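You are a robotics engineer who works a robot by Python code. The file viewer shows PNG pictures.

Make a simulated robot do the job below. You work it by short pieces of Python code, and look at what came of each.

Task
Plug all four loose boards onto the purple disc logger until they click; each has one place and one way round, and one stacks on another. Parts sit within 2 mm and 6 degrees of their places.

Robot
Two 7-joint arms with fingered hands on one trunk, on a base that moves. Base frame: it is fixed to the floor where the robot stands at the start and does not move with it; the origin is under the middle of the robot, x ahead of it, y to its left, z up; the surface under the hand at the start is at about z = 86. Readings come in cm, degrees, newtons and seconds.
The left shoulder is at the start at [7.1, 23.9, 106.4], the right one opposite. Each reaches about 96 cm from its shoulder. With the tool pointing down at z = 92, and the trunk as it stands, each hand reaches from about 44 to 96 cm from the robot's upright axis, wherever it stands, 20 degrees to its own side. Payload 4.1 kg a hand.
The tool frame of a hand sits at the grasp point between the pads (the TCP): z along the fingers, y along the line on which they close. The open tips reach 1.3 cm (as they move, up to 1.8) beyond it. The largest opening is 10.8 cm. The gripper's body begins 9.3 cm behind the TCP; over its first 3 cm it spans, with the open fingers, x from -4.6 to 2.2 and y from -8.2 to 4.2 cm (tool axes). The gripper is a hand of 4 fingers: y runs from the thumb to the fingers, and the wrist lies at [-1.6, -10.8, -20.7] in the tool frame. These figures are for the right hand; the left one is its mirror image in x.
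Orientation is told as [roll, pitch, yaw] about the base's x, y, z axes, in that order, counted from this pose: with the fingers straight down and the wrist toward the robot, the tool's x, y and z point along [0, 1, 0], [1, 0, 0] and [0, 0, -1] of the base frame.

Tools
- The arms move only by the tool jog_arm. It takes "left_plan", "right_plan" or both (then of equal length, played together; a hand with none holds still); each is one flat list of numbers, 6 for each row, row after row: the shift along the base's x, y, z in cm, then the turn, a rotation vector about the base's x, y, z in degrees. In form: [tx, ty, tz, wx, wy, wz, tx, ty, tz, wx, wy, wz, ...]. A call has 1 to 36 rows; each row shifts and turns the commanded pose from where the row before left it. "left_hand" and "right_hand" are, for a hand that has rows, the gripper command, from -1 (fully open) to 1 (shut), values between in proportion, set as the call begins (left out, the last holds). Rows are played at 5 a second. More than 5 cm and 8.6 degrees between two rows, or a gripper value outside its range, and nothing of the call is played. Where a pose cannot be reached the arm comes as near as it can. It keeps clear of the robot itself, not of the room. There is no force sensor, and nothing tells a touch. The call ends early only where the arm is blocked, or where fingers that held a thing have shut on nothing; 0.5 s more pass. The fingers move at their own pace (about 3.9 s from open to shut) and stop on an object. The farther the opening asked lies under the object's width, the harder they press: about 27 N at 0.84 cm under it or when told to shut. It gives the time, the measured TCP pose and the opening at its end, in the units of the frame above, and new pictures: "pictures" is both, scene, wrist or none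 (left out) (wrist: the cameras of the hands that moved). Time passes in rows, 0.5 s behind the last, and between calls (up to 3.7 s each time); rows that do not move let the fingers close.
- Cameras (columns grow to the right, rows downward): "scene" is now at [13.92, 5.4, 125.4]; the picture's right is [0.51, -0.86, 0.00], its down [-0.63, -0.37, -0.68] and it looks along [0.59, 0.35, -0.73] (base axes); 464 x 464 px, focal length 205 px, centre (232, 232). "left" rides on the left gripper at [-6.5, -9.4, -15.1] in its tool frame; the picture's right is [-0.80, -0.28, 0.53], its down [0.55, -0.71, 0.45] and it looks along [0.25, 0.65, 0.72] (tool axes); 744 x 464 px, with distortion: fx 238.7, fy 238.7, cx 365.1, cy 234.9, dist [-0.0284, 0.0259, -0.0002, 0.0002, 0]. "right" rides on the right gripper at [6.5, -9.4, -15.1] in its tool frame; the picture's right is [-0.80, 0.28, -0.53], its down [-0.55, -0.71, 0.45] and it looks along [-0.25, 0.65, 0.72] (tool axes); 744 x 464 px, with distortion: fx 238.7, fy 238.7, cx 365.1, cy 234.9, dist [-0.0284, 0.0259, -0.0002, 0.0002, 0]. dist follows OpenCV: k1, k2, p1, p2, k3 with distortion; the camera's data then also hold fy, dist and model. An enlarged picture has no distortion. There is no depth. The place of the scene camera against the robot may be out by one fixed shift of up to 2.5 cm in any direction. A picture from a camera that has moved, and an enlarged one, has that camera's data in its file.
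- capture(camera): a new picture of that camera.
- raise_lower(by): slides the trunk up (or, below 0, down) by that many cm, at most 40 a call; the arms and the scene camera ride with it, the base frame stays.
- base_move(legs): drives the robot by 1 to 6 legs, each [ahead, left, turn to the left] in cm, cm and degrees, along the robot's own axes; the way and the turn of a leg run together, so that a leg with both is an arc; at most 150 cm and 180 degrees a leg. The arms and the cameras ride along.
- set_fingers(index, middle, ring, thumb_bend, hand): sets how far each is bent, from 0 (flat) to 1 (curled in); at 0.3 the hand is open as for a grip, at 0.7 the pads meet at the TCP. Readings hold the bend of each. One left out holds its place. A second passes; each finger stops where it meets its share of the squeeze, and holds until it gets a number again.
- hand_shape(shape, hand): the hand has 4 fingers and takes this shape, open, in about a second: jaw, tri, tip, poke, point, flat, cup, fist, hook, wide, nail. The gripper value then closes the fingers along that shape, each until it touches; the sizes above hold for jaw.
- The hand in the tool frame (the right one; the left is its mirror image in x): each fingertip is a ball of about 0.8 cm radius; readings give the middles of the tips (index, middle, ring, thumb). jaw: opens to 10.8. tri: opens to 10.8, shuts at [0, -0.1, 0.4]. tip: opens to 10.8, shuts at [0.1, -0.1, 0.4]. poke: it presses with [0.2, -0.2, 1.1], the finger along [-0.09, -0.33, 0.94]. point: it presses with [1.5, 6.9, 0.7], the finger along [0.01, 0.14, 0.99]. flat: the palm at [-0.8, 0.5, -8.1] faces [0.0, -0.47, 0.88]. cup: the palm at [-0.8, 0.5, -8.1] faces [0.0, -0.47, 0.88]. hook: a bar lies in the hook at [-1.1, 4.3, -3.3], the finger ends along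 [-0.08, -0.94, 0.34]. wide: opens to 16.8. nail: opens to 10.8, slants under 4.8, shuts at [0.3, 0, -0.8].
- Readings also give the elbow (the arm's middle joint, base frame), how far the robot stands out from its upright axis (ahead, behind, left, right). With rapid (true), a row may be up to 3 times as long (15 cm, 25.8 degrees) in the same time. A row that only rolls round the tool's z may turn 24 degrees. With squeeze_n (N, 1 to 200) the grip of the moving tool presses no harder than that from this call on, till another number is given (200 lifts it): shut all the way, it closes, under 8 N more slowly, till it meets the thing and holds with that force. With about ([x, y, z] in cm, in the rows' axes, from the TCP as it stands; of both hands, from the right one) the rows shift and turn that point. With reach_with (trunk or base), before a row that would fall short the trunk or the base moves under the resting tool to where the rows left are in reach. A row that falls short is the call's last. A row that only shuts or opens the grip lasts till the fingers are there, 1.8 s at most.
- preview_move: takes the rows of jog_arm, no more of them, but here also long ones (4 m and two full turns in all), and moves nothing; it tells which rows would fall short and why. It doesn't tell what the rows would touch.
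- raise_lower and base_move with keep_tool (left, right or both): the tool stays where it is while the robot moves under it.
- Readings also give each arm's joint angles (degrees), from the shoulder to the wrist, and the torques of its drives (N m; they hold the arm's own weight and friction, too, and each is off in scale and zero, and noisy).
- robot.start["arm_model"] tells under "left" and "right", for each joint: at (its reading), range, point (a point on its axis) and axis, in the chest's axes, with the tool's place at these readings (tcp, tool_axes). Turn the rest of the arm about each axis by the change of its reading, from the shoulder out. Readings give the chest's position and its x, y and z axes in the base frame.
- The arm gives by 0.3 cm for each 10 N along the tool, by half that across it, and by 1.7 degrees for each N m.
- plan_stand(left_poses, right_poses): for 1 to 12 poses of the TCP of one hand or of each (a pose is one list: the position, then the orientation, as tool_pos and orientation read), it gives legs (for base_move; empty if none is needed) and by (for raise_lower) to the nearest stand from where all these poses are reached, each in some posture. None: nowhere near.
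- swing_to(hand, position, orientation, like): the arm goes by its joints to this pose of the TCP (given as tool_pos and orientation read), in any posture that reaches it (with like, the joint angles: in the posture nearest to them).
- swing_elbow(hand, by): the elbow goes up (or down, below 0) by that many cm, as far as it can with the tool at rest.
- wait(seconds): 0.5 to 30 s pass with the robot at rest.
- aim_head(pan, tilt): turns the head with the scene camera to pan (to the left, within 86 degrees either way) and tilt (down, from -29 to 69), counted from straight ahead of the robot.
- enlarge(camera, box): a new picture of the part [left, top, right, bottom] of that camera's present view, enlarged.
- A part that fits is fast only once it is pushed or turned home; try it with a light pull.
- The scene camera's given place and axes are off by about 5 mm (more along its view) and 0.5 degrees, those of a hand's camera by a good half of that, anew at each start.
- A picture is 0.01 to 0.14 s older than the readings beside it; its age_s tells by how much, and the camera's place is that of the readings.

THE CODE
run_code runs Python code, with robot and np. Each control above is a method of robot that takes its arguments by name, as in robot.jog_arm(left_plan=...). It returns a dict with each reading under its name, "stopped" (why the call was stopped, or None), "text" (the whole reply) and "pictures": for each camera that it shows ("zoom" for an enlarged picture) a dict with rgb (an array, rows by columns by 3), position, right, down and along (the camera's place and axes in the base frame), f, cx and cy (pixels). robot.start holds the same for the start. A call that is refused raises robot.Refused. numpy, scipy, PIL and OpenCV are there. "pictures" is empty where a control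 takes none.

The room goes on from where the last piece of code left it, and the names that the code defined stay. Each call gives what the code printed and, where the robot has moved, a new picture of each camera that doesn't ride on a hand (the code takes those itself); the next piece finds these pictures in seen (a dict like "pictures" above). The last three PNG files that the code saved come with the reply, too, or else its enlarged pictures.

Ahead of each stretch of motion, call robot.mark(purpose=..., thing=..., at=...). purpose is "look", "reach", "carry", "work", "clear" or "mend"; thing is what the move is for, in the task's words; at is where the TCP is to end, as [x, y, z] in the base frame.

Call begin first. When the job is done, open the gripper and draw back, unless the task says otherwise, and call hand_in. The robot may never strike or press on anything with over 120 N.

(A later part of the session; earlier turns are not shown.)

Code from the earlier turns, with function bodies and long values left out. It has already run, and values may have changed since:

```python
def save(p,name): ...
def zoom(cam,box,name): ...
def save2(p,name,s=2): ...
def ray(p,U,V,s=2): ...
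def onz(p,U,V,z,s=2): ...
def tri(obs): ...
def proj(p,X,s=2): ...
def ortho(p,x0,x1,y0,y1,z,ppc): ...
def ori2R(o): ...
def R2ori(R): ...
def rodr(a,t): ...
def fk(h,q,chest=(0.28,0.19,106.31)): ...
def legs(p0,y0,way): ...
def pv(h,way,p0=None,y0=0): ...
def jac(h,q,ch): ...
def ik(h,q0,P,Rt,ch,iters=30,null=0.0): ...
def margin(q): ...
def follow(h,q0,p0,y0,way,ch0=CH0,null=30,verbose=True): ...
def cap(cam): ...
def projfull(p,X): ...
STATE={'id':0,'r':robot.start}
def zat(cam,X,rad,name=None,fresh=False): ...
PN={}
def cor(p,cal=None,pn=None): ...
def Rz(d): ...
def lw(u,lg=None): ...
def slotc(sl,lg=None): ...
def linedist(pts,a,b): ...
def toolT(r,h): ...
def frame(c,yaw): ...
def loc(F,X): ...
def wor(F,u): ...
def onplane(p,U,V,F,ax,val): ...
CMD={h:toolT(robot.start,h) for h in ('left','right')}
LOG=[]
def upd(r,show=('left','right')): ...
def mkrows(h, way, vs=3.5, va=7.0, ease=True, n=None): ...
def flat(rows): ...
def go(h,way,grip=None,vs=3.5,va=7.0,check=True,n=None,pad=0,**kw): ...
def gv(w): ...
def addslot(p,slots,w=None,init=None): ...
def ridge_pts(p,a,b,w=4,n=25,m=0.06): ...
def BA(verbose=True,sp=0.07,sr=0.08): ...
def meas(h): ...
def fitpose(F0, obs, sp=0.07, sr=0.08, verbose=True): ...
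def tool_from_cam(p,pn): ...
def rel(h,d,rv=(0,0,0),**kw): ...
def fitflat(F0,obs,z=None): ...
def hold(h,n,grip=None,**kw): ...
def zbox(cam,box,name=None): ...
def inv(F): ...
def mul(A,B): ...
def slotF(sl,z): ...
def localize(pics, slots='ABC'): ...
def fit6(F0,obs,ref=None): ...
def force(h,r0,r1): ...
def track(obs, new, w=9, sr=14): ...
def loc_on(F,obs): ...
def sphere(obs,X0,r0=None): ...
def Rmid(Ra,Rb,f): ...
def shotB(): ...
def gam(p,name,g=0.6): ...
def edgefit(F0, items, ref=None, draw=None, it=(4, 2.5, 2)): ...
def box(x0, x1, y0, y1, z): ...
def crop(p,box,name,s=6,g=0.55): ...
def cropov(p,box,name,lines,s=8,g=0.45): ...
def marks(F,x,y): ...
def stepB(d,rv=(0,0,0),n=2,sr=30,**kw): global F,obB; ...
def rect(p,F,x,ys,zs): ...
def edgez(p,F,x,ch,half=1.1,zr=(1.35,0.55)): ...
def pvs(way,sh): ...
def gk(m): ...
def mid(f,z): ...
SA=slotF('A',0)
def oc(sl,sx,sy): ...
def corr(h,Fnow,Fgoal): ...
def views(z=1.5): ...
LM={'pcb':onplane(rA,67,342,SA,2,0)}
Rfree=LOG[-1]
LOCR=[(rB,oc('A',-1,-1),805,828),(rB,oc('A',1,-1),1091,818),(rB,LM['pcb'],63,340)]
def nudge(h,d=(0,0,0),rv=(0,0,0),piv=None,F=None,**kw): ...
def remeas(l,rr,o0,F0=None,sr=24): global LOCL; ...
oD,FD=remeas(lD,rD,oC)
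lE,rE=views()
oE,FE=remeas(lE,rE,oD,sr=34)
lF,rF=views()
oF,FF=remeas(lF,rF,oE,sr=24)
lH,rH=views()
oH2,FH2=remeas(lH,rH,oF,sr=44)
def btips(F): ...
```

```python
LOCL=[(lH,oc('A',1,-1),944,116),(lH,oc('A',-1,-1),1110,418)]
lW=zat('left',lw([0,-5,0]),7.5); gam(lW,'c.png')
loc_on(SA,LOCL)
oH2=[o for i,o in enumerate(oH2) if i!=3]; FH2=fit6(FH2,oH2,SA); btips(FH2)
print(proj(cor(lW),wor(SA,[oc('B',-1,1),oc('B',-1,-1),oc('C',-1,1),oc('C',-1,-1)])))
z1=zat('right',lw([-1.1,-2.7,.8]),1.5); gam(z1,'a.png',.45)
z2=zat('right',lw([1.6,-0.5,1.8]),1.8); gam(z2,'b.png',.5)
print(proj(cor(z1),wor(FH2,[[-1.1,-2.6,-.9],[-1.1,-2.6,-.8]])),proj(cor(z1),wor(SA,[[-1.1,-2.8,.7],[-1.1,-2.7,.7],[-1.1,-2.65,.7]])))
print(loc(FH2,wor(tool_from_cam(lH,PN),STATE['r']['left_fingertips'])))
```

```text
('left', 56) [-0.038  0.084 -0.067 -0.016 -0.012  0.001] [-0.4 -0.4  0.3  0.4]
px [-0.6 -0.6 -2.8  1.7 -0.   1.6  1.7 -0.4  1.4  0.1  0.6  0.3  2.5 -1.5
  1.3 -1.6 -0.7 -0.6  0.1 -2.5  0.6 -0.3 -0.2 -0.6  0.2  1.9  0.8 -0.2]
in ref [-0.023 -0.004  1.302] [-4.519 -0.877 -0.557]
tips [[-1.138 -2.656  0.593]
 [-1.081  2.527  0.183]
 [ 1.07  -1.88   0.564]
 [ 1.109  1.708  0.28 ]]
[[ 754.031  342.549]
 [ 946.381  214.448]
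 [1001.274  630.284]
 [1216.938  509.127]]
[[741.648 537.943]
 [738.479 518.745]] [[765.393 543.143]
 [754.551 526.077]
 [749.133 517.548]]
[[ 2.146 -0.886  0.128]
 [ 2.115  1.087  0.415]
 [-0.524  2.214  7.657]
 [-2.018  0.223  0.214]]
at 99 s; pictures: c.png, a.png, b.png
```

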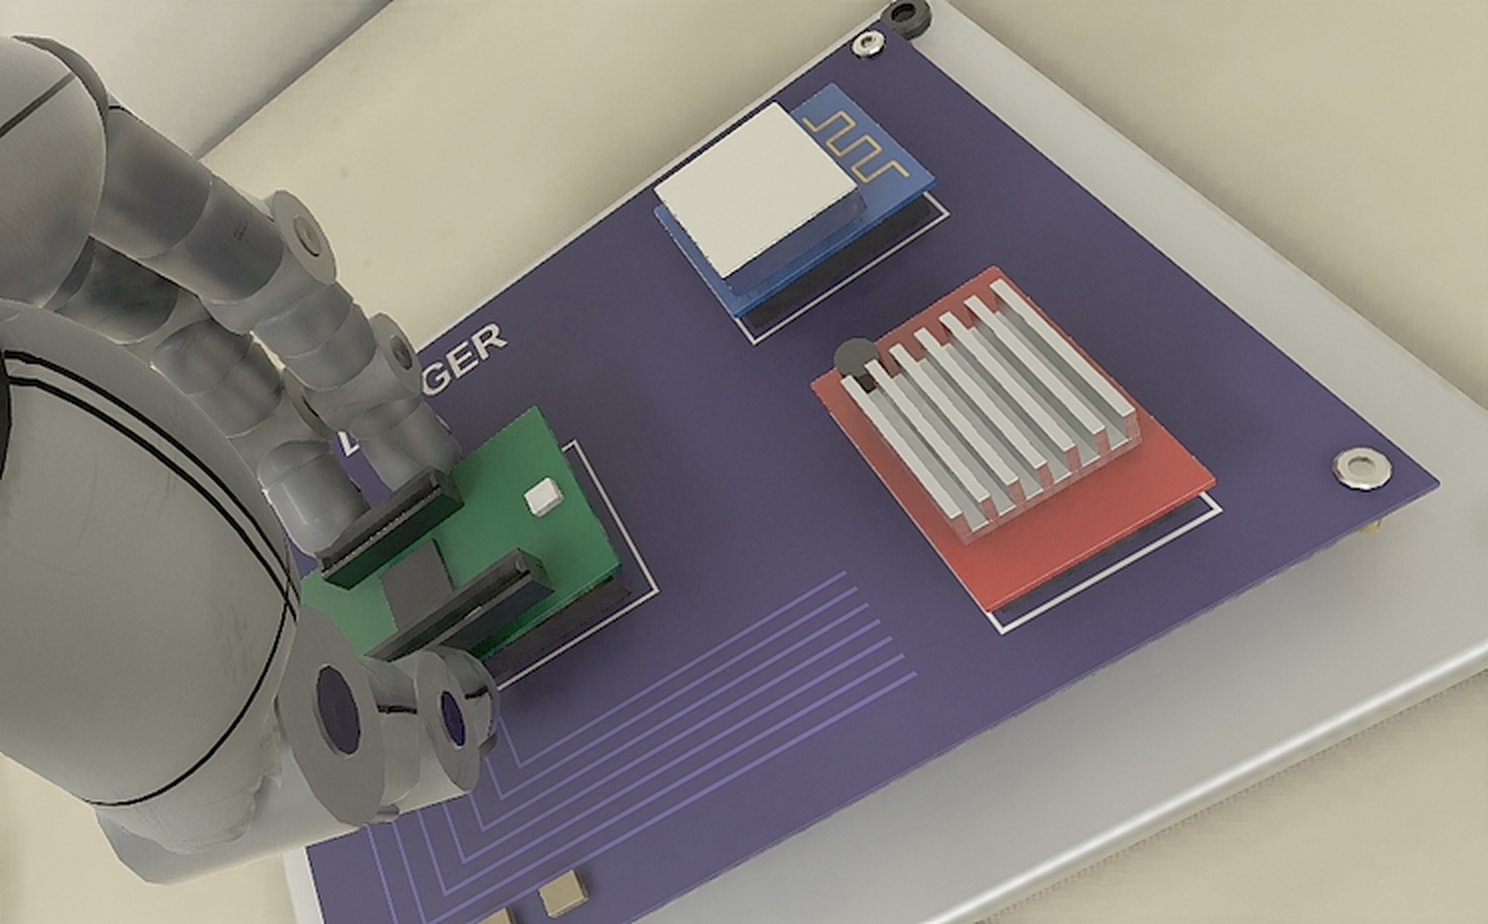

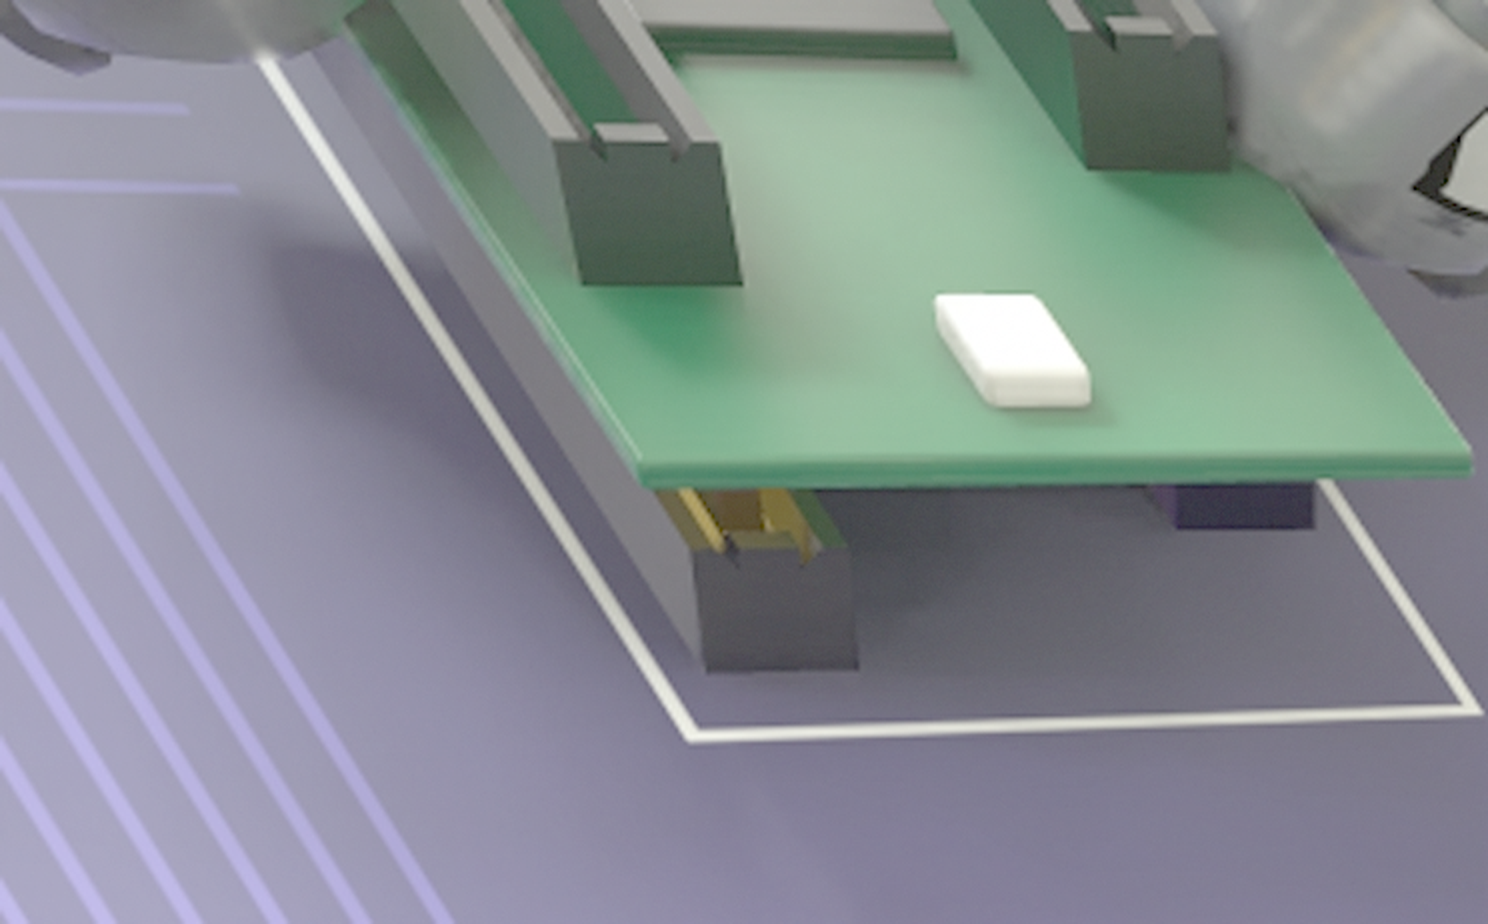

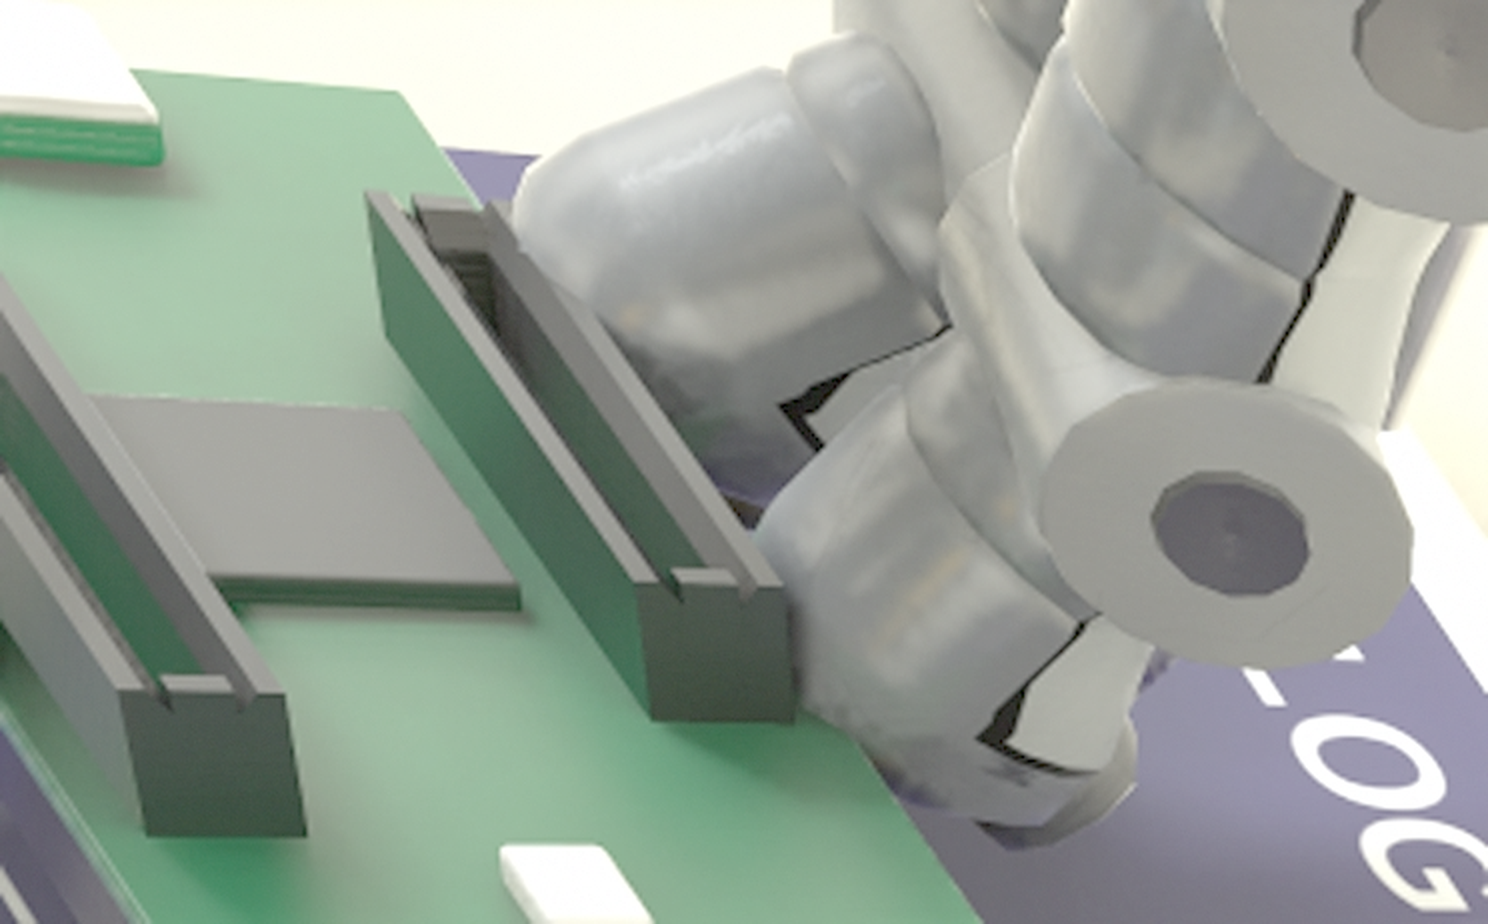

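```python
for i,l in enumerate(LOG):
    if 58<l['t']<70: print(i,l['t'],l['right_tool_pos'],l['right_orientation'],l['right_width'],l['right_bend'],[l['right_fingertips'][k] for k in (0,1,3)],l['right_joint torques'][:4])
import linecache
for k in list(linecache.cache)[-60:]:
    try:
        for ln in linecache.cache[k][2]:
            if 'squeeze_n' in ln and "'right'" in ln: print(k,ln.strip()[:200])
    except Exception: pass
```

```text
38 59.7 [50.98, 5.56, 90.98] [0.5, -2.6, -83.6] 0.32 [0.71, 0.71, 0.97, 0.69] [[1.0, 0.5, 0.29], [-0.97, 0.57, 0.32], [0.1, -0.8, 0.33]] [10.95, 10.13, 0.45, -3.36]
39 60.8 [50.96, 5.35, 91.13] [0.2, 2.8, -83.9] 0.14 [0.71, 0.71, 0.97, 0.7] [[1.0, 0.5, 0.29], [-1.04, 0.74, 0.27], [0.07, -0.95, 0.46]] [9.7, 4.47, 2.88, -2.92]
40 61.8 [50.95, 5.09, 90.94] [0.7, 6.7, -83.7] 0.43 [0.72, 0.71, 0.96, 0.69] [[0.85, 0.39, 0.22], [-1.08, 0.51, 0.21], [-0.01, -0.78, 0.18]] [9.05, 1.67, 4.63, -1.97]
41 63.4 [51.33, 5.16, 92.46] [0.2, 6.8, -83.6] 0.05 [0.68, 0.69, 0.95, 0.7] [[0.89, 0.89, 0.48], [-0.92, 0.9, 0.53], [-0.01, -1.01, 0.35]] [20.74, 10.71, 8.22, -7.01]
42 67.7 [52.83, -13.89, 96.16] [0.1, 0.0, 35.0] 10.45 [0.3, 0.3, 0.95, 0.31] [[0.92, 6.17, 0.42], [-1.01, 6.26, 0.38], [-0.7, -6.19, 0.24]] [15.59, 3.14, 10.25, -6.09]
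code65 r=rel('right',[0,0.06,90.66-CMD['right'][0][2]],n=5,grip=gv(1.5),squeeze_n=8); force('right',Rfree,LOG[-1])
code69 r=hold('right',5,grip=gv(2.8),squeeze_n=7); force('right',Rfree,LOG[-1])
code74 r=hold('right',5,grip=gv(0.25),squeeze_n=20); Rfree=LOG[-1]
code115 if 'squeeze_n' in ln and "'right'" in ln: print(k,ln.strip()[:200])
at 99 s; pictures: none, as the robot has not moved
```

```python
robot.mark(purpose='work',thing='green board',at=[float(v) for v in lw([0,-.25,2.7])])
P,R=CMD['left']; Rp=ori2R([-1.0,-0.5,6.6]); Pp=lw([0.13,-0.08,3.55])
rows1,e1=mkrows('left',[(P+[0,-.1,.85],R)],n=1); CMD['left']=e1
rows2,e2=mkrows('left',[(e1[0]+[0,0,.15],R)],n=1); CMD['left']=e2
rows3,e3=mkrows('left',[(Pp,Rp)],n=3); CMD['left']=e3
r=upd(robot.jog_arm(left_plan=flat(np.vstack([rows1,rows2,rows3])),left_hand=gv(3.7)),('left',))
lI,rI=views()
```

```text
t 101.2 stopped None chest [0.52, -0.14, 134.5] base [0.06, 0.17, -0.2]
left [47.38, 13.09, 91.67] [-0.9, -0.5, 6.5] w 3.73 cmd [47.52  13.262 91.786] [-1.  -0.5  6.6]
  tips [[-1.04, 2.61, 0.38], [0.98, 2.61, 0.4], [2.69, -0.77, -6.04], [0.2, -2.57, 0.26]] bend [0.56, 0.57, 0.95, 0.56]
  q [11.7, 27.9, -51.9, 127.2, -8.0, -94.1, 65.4] tau [10.02, 3.83, 4.7, 6.87, -1.32, 0.39, 0.0] elbow [16.86, 39.29, 100.53]
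   left joints allow a turn about the tool's z of : [330.0, -50.0]
at 101 s; pictures: scene, a.png, b.png
```

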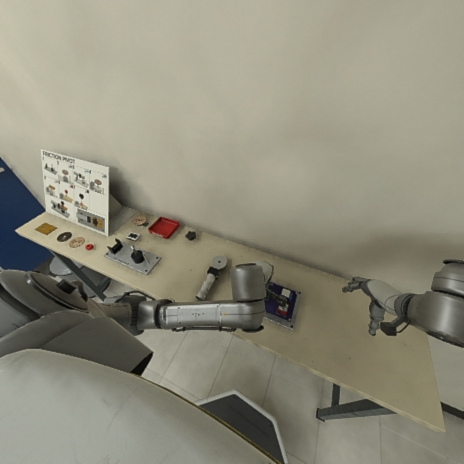

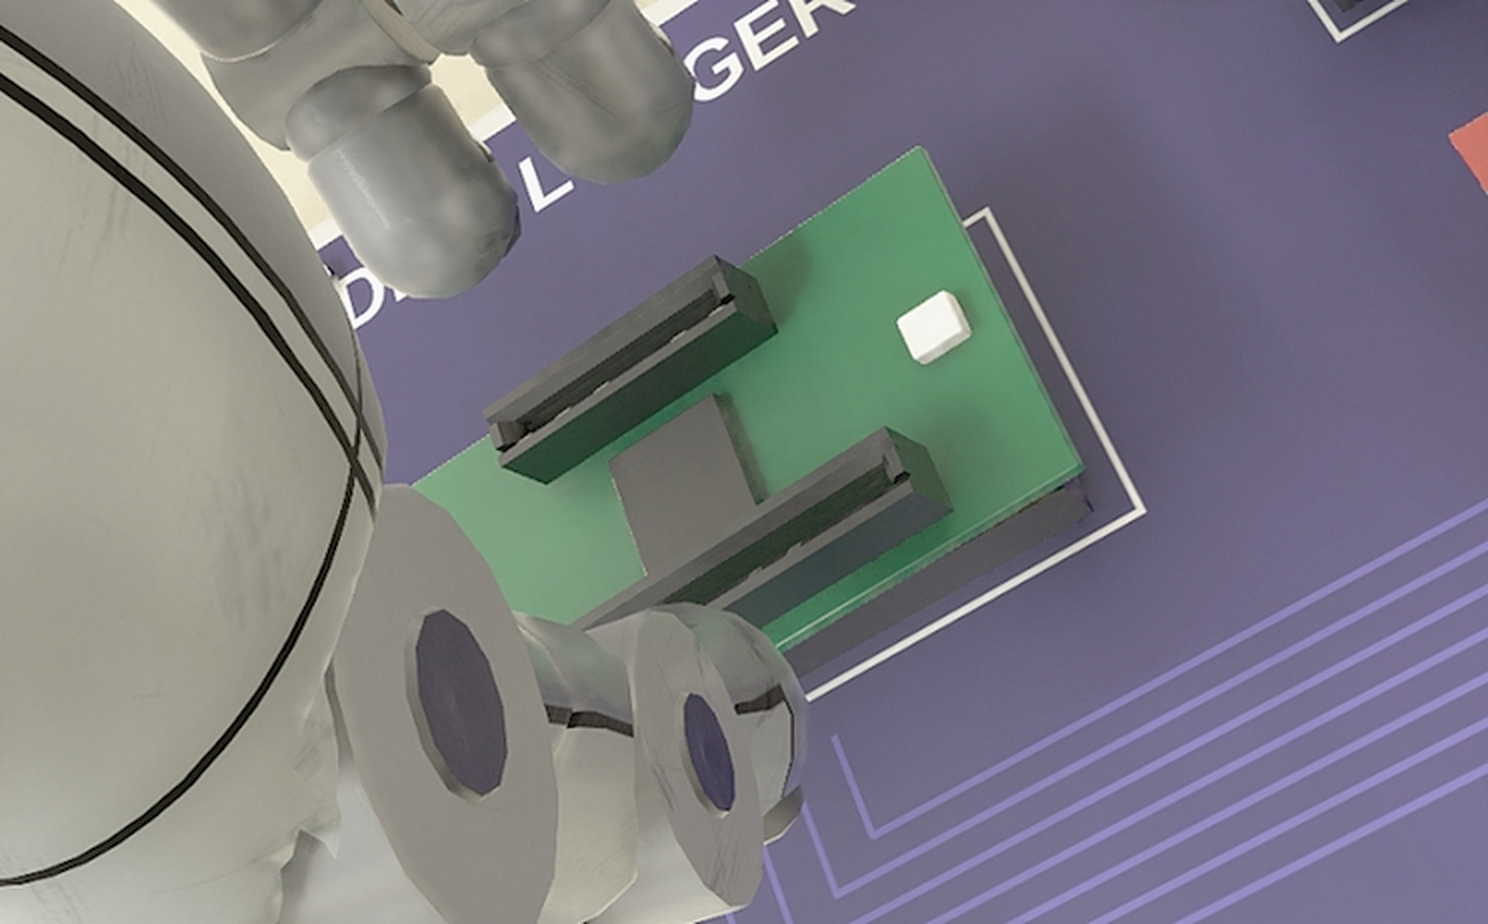

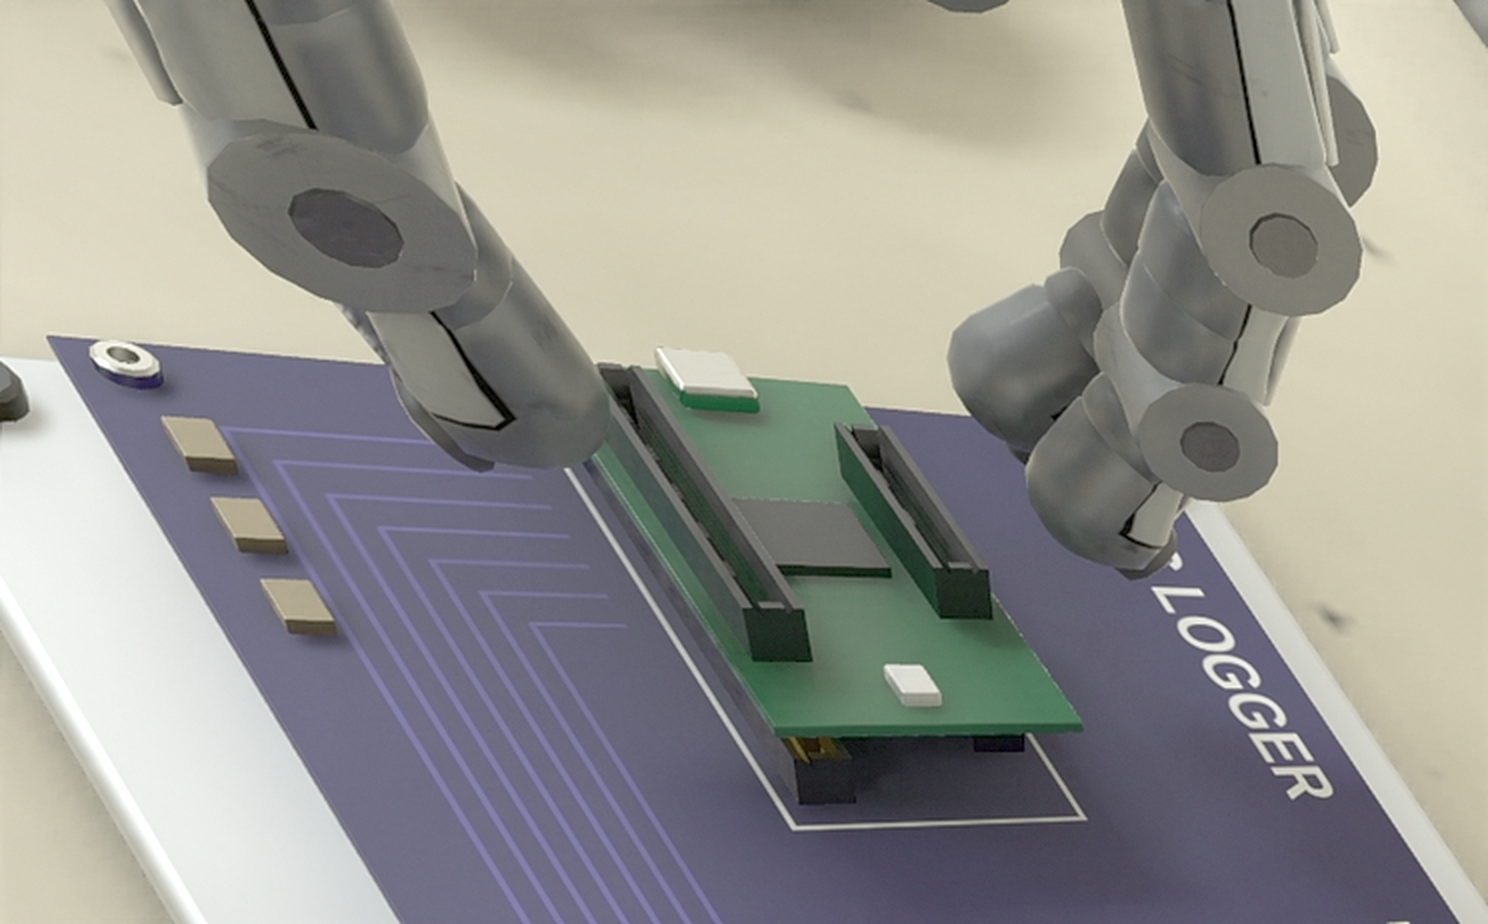

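```python
loc_on(SA,track(LOCR,{'right':rI},w=14,sr=24))
LOCL=[(lI,oc('A',1,-1),987,211),(lI,oc('A',-1,-1),1142,511),(lI,oc('B',-1,1),1338,38)]; loc_on(SA,LOCL)
oI=[(lI,[1.6,-3.2,0],919,145),(lI,[-1.6,-3.2,0],1079,463),(lI,[1.39,-1.33,.7],716,254),(lI,[1.39,1.33,.7],484,412),(lI,[.83,1.33,0],546,484),(lI,[.83,-1.33,0],778,330),(lI,[-.83,-2.13,.7],886,426),(lI,[-1.38,-2.13,0],953,510),
(rI,[-1.6,-3.2,0],774,725),(rI,[1.6,-3.2,0],1082,723),(rI,[1.6,3.2,0],846,385),(rI,[-1.39,-2.12,0],753,660),(rI,[-.82,-2.12,0],811,660),(rI,[.82,-1.32,0],940,617),(rI,[.82,1.33,.7],835,423)]
FI=fit6(FH2,oI,SA); btips(FI)
Tc=tool_from_cam(lI,PN); print(loc(SA,Tc[0]),loc(SA,CMD['left'][0])); print(loc(FI,wor(Tc,STATE['r']['left_fingertips'])))
tips=np.array(STATE['r']['left_fingertips'])
s0=sphere([(lI,[(545,157),(580,179),(615,185),(652,173),(678,147)]),(rI,[(1034,448),(1026,480),(1036,520),(1065,553),(1100,566)])],wor(Tc,tips[0]))
s1=sphere([(lI,[(365,268),(395,291),(430,299),(465,291),(495,267)]),(rI,[(958,330),(948,358),(957,395),(985,428)])],wor(Tc,tips[1]))
s3=sphere([(lI,[(670,602),(720,608),(762,634),(795,675)]),(rI,[(603,378),(610,410),(598,445),(570,464),(540,468)])],wor(Tc,tips[3]))
for s in (s0,s1,s3): print(loc(FI,s[0][:3]),loc(Tc,s[0][:3]),s[0][3],s[1])
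```

```text
('right', 57) [ 0.082  0.133  0.03  -0.048  0.016 -0.005] [-0.2 -0.   0.5  0.6 -0.1 -0.3]
('left', 57) [ 0.012  0.012  0.117 -0.005 -0.     0.015] [ 0.   0.5 -0.2 -1.   0.2  0.6]
px [-0.4  0.7 -2.3  0.9 -0.5  0.9  0.8 -0.6  1.6 -0.5  1.4  0.8 -0.   0.8
  1.  -2.6 -0.7 -0.6  1.  -0.8  0.5 -1.3 -0.3  0.2  0.6  0.8  0.4  1.4
 -0.9 -1.5]
in ref [-0.003  0.007  1.283] [-4.6   -0.847 -0.525]
tips [[-1.117 -2.647  0.578]
 [-1.063  2.536  0.161]
 [ 1.091 -1.869  0.547]
 [ 1.128  1.719  0.258]]
[ 0.017 -0.217  3.522] [ 0.13 -0.08  3.55]
[[ 2.672 -1.396  1.76 ]
 [ 2.657  0.621  1.874]
 [-0.719  1.875  8.42 ]
 [-2.517 -0.205  1.972]]
[ 2.646 -1.398  1.738] [-1.043  2.584  0.403] 0.7550346179880827 [ 0.01 -0.01 -0.01 -0.02 -0.04  0.   -0.01  0.03  0.04 -0.01]
[2.63  0.576 1.885] [0.936 2.582 0.386] 0.7341133048113242 [ 0.01 -0.   -0.01 -0.01 -0.01 -0.01  0.    0.02  0.01]
[-2.653 -0.224  1.991] [ 0.184 -2.706  0.241] 0.8907117323811233 [ 0.   -0.   -0.01  0.01 -0.    0.    0.    0.   -0.  ]
at 101 s; pictures: none, as the robot has not moved
```

```python
r=nudge('left',[0,0.12,0],n=2,pad=3,grip=gv(0.25),squeeze_n=20); Rfree=LOG[-1]
r=nudge('left',[0,0,-1.6],n=7)
lJ,rJ=views(); force('left',Rfree,LOG[-1])
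```

```text
t 103.8 stopped None chest [0.52, -0.14, 134.51] base [0.06, 0.17, -0.2]
left [47.34, 13.04, 91.96] [-0.9, -0.5, 6.5] w 0.34 cmd [47.507 13.381 91.786] [-1.  -0.5  6.6]
  tips [[-0.89, 0.8, 0.49], [0.94, 0.83, 0.46], [2.69, -0.77, -6.04], [-0.13, -0.96, 0.34]] bend [0.69, 0.69, 0.95, 0.68]
  q [11.7, 27.9, -51.8, 127.4, -7.8, -94.3, 65.3] tau [10.5, 3.41, 4.46, 6.52, -1.35, 0.33, 0.0] elbow [16.86, 39.29, 100.53]
   left joints allow a turn about the tool's z of : [330.0, -50.0]
t 105.7 stopped None chest [0.03, -0.13, 134.54] base [0.05, 0.17, -0.2]
left [47.3, 13.12, 91.03] [-1.3, -0.4, 6.4] w 0.24 cmd [47.507 13.381 90.186] [-1.  -0.5  6.6]
  tips [[-0.91, 0.9, 0.37], [0.94, 0.83, 0.46], [2.69, -0.77, -6.04], [-0.06, -0.9, 0.34]] bend [0.69, 0.69, 0.95, 0.7]
  q [11.2, 27.9, -51.5, 126.3, -7.6, -92.7, 65.3] tau [3.31, 5.73, 1.52, -1.45, 1.16, -0.78, -0.29] elbow [16.43, 39.51, 100.68]
   left joints allow a turn about the tool's z of : [330.0, -60.0]
force on tool [-3.4 -0.8 21.4]
at 106 s; pictures: scene, a.png, b.png
```

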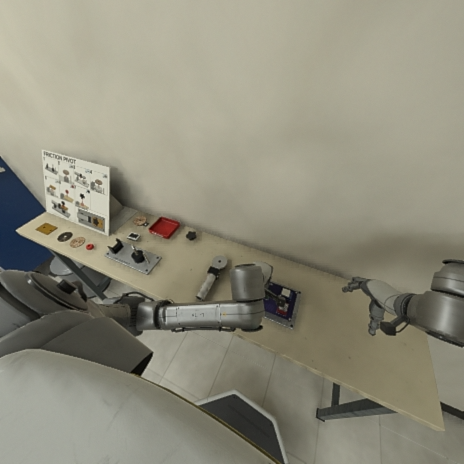

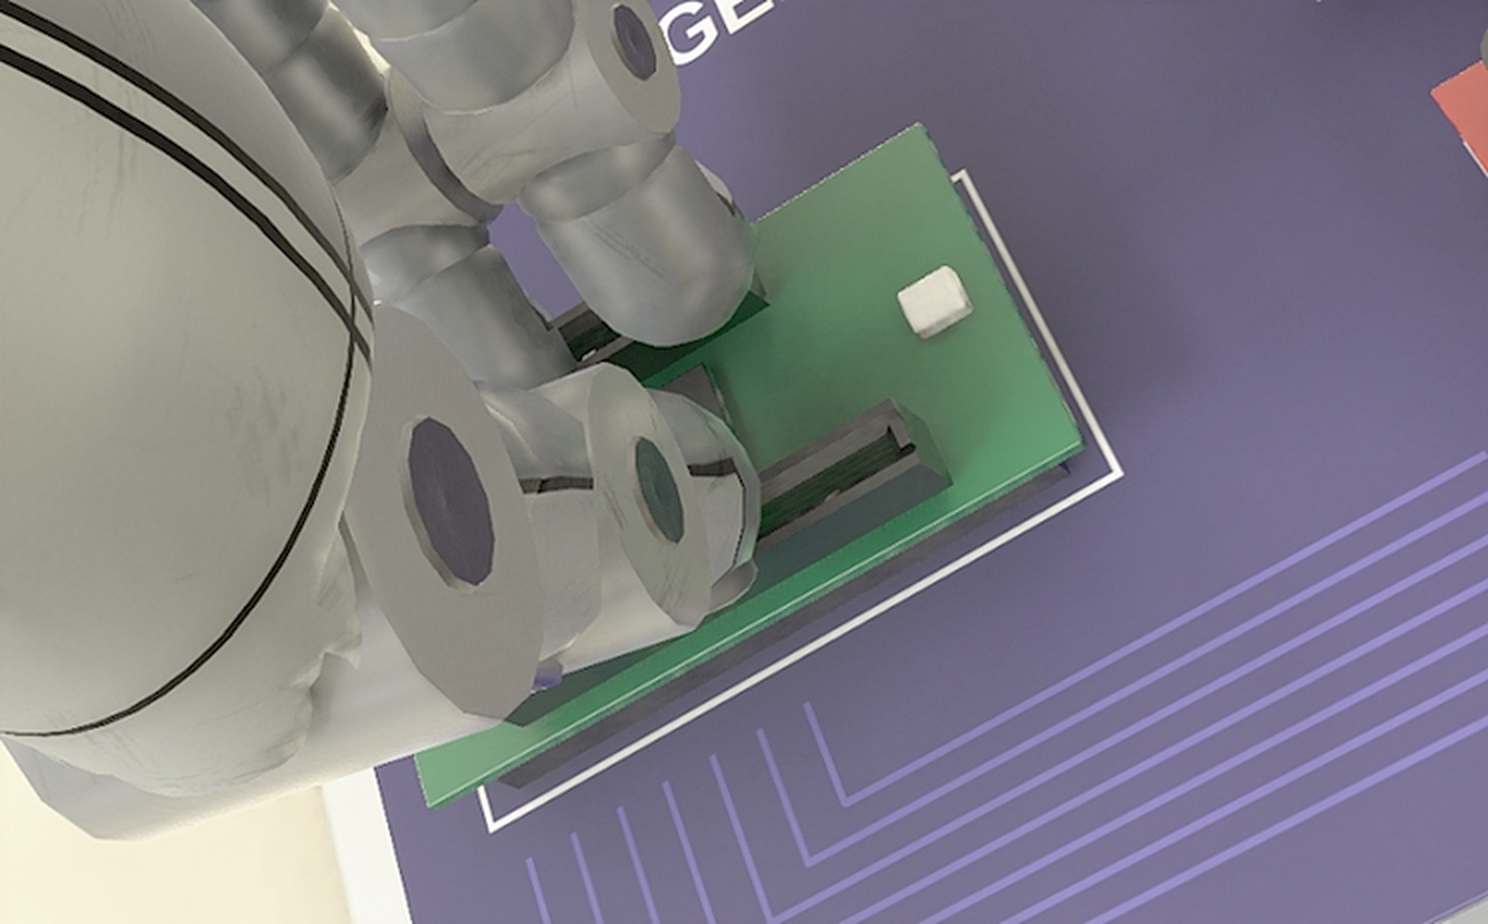

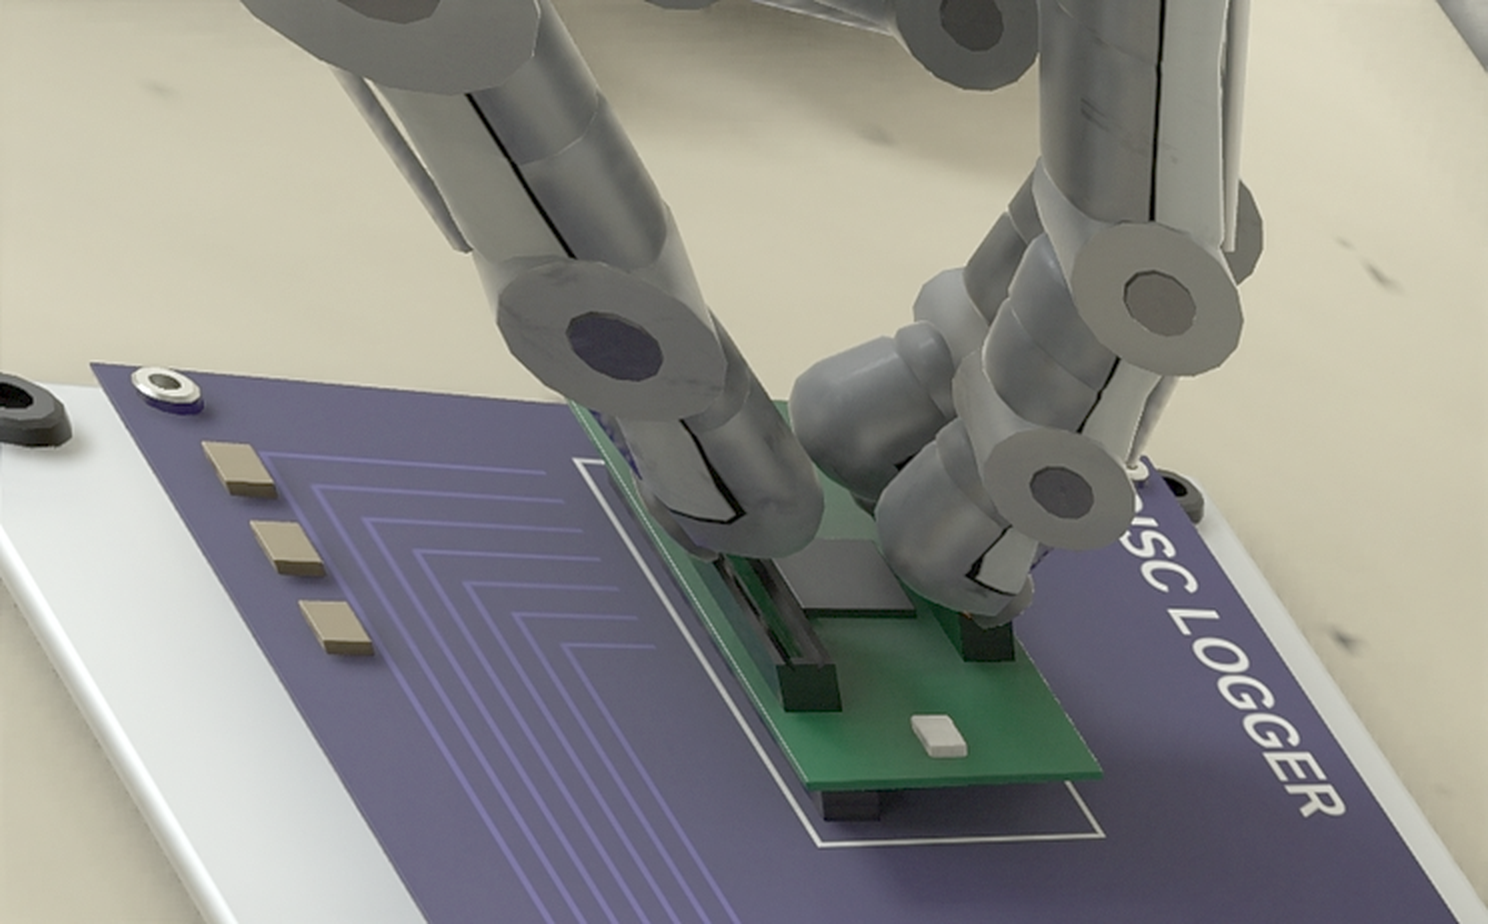

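```python
LOCR=[(rJ,oc('A',-1,-1),819,845),(rJ,oc('A',1,-1),1101,835),(rJ,oc('A',-1,1),576,459),(rJ,LM['pcb'],89,363)]; loc_on(SA,LOCR)
LOCL=[(lJ,oc('A',1,-1),963,173),(lJ,oc('A',-1,-1),1120,473),(lJ,oc('A',-1,1),491,829),(lJ,oc('C',1,1)+np.array([0.02,.02,1.03]),1431,92)]; loc_on(SA,LOCL)
oJ=[(lJ,[1.6,-3.2,0],918,122),(lJ,[-1.6,-3.2,0],1082,439),(lJ,[-1.6,3.2,0],424,801),(lJ,[.83,-1.33,0],770,304),(lJ,[-.83,-2.13,.7],892,398),(lJ,[-1.38,-2.13,0],952,484),
(rJ,[-1.6,-3.2,0],804,778),(rJ,[1.6,-3.2,0],1102,771),(rJ,[-1.39,-2.12,0],784,712),(rJ,[-.82,-2.12,0],841,711),(rJ,[.82,-1.32,0],964,660),(rJ,[1.39,-1.32,0],1014,660)]
FJ=fit6(FI,oJ,SA); btips(FJ)
```

```text
('right', 59) [-0.011 -0.003 -0.13   0.031 -0.061 -0.022] [ 0.2 -0.6  0.7  0.4 -0.7  0.3 -0.2 -0.1]
('left', 59) [ 0.068 -0.098  0.049  0.034  0.025 -0.001] [-0.8  1.  -2.   0.7  1.1 -0.7  1.7 -1. ]
px [ 1.4 -0.6 -1.   3.2 -0.5  3.2  0.4 -2.7 -0.6  0.5  0.4 -1.7  0.6  1.7
  0.8 -0.3 -0.1 -1.6 -0.4 -1.2  0.7  0.5  1.4  0.7]
in ref [-0.015 -0.042  1.125] [ 0.404 -2.283 -0.821]
tips [[-1.115 -2.621  0.164]
 [-1.042  2.579  0.2  ]
 [ 1.095 -1.852  0.257]
 [ 1.145  1.747  0.282]]
at 106 s; pictures: none, as the robot has not moved
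```

```python
r=nudge('left',[0,0.03,-0.6],[0,1.5,0.3],n=5)
lK,rK=views(); force('left',Rfree,LOG[-1])
oK,FK=remeas(lK,rK,oJ,sr=34); btips(FK)
```

```text
t 107.2 stopped None chest [0.08, -0.15, 134.58] base [0.06, 0.17, -0.2]
left [47.34, 13.07, 91.15] [-1.3, 1.1, 6.7] w 0.09 cmd [47.534 13.415 89.586] [-0.995  1.     6.9  ]
  tips [[-0.85, 0.78, 0.56], [0.99, 0.79, 0.39], [2.69, -0.77, -6.04], [-0.11, -0.99, 0.27]] bend [0.69, 0.69, 0.95, 0.69]
  q [11.8, 27.4, -50.7, 125.9, -5.7, -93.7, 65.0] tau [-2.32, 5.45, -2.3, -5.37, 3.26, -1.19, -0.38] elbow [17.26, 39.05, 100.64]
   left joints allow a turn about the tool's z of : [330.0, -60.0]
force on tool [-2.3  1.4 34.5]
('right', 60) [-0.038 -0.008 -0.117  0.033 -0.059 -0.025] [ 0.2 -0.5  0.6  0.3 -0.8  0.1 -0.   0. ]
('left', 60) [-0.     0.167 -0.086 -0.044  0.008 -0.013] [-1.1  1.1 -2.4  1.1  1.4 -0.4  2.  -1.4]
px [ -1.7   0.3 -10.5   3.2   2.1   2.6  -4.   -0.3  27.4   2.2  -7.1  -1.3
   1.2  -4.9   1.9   0.2   1.2  -6.    0.6  -4.5   2.2   2.2   3.1   3.2]
in ref [ 0.042 -0.002  1.005] [-1.138  0.552 -1.118]
tips [[-1.117 -2.597  0.167]
 [-1.017  2.601  0.064]
 [ 1.098 -1.84   0.13 ]
 [ 1.167  1.759  0.059]]
at 107 s; pictures: scene, a.png, b.png
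```

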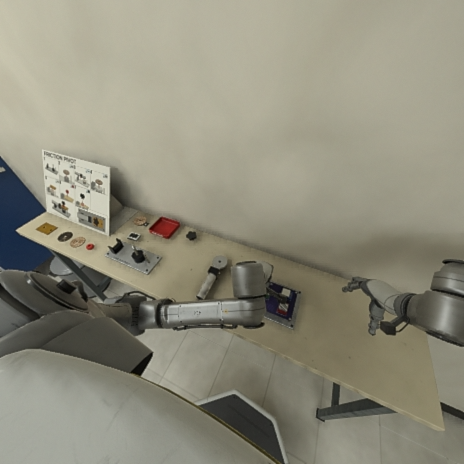

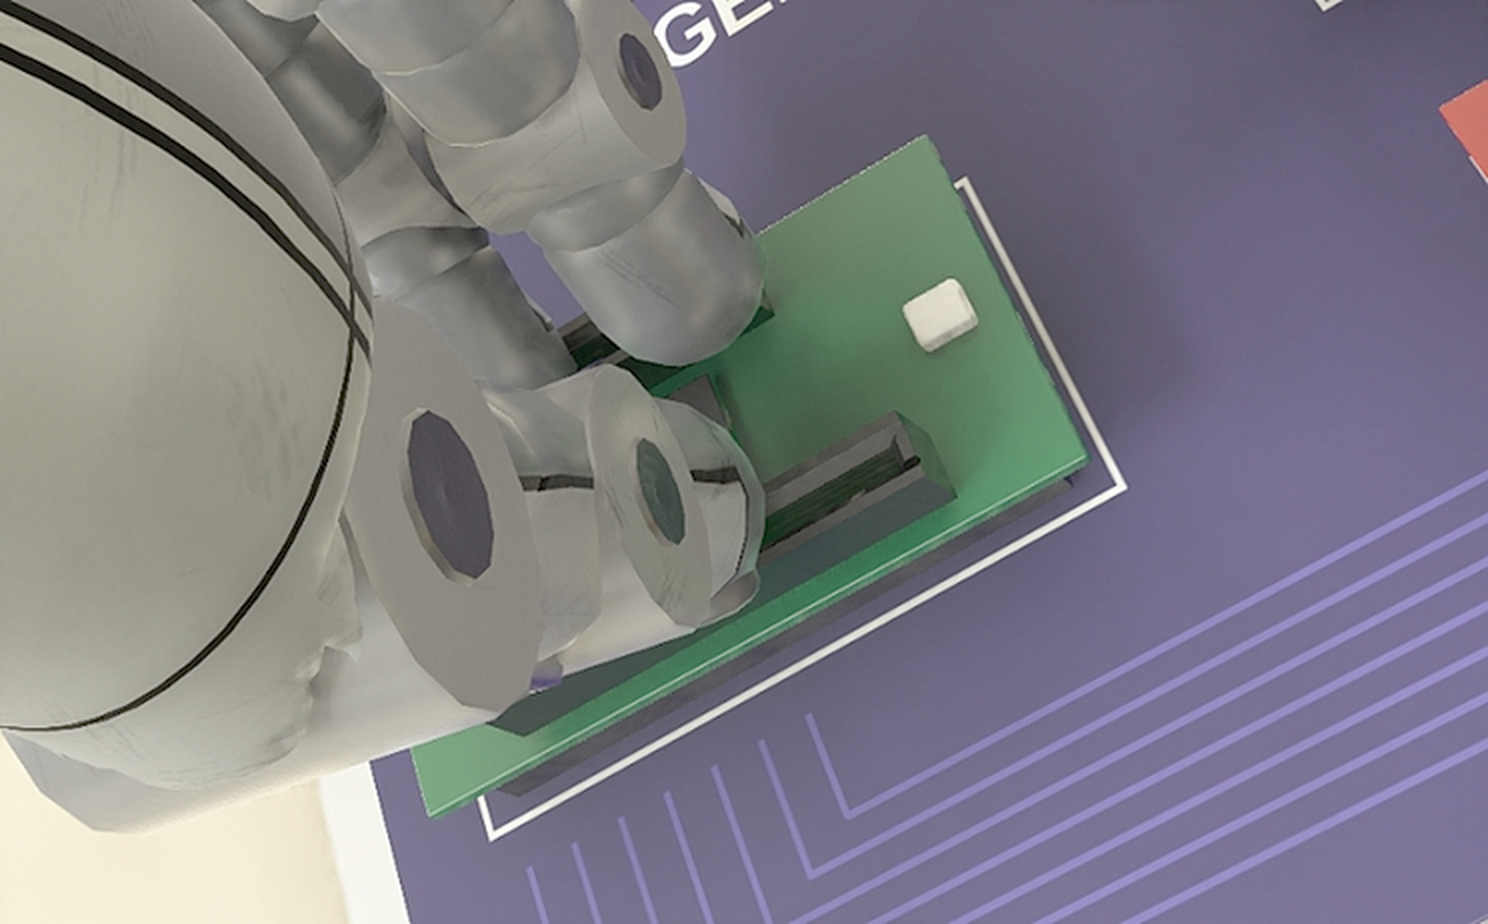

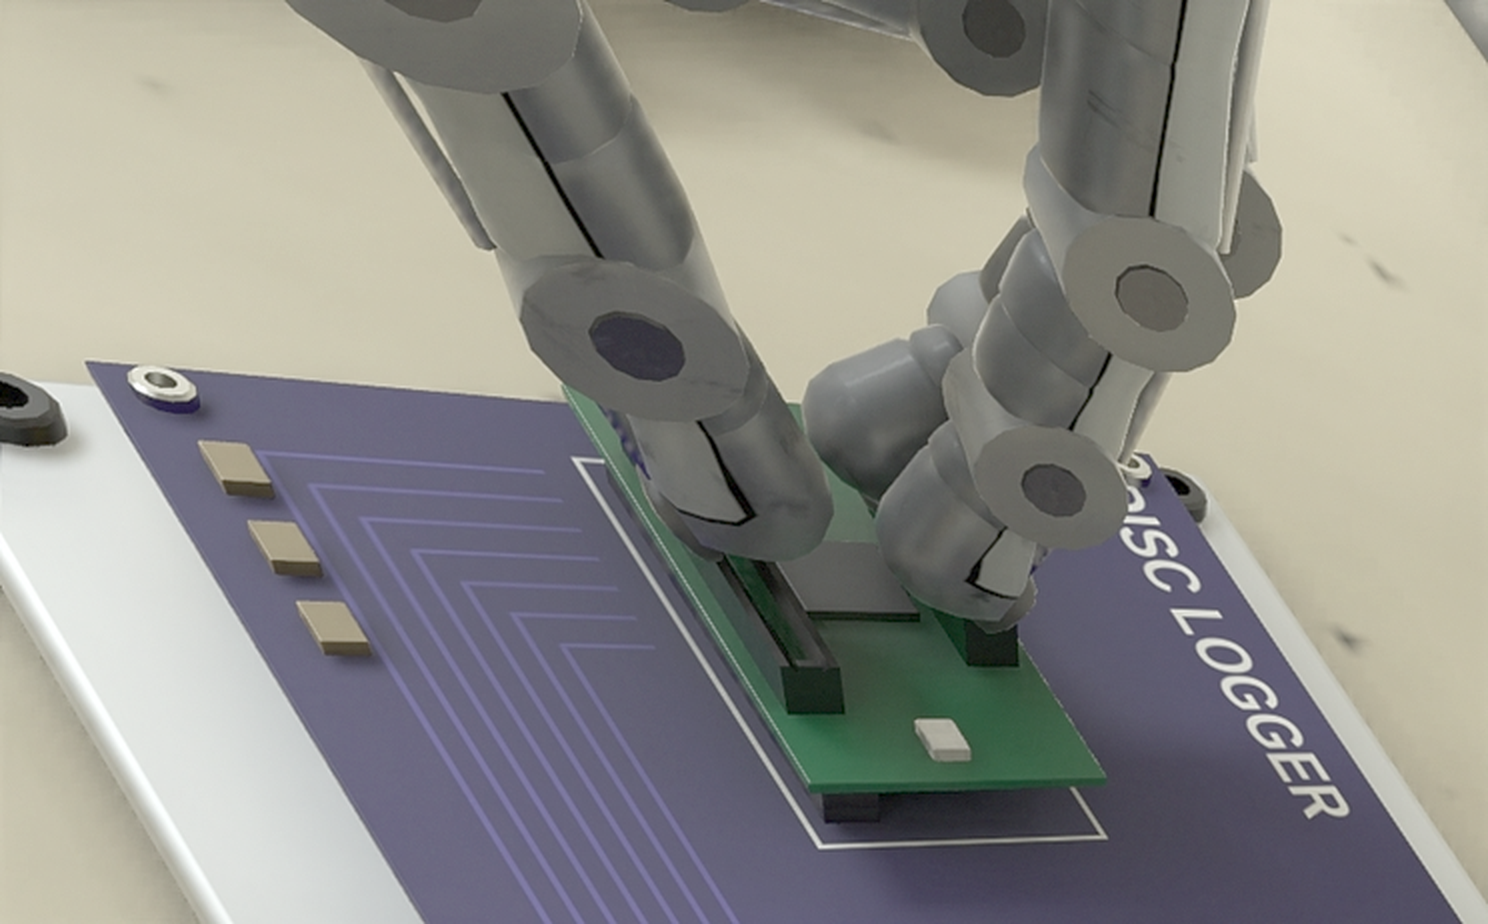

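```python
oK=[(lK,[1.6,-3.2,0],923,134),(lK,[-1.6,-3.2,0],1085,453),(lK,[-1.6,3.2,0],428,812),(lK,[.83,-1.33,0],775,314),(lK,[-.83,-2.13,.7],896,409),(lK,[-1.38,-2.13,0],957,497),
(rK,[-1.6,-3.2,0],809,781),(rK,[1.6,-3.2,0],1106,777),(rK,[-1.6,3.2,0],562,386),(rK,[-1.39,-2.12,0],788,714),(rK,[-.82,-2.12,0],845,714),(rK,[.82,-1.32,0],968,665),(rK,[1.39,-1.32,0],1019,665)]
FK=fit6(FI,oK,SA); btips(FK)
z2=zat('left',lw([-1.4,-2.3,.6]),1.6); gam(z2,'a.png',.45)
z1=zat('right',lw([0,-3,.8]),1.7); gam(z1,'b.png',.45)
```

```text
px [ 0.9 -2.3  0.   2.6  1.4  3.2 -0.1 -1.8 -1.1  2.8 -0.6 -1.7 -0.3  0.7
  2.3 -0.4  0.6 -2.6 -0.2 -1.  -0.2 -0.9  1.4  1.3  1.2  2.1]
in ref [ 0.009 -0.042  1.049] [-0.262 -0.965 -0.692]
tips [[-1.107 -2.633  0.143]
 [-1.044  2.566  0.119]
 [ 1.102 -1.86   0.176]
 [ 1.146  1.74   0.16 ]]
at 107 s; pictures: a.png, b.png
```

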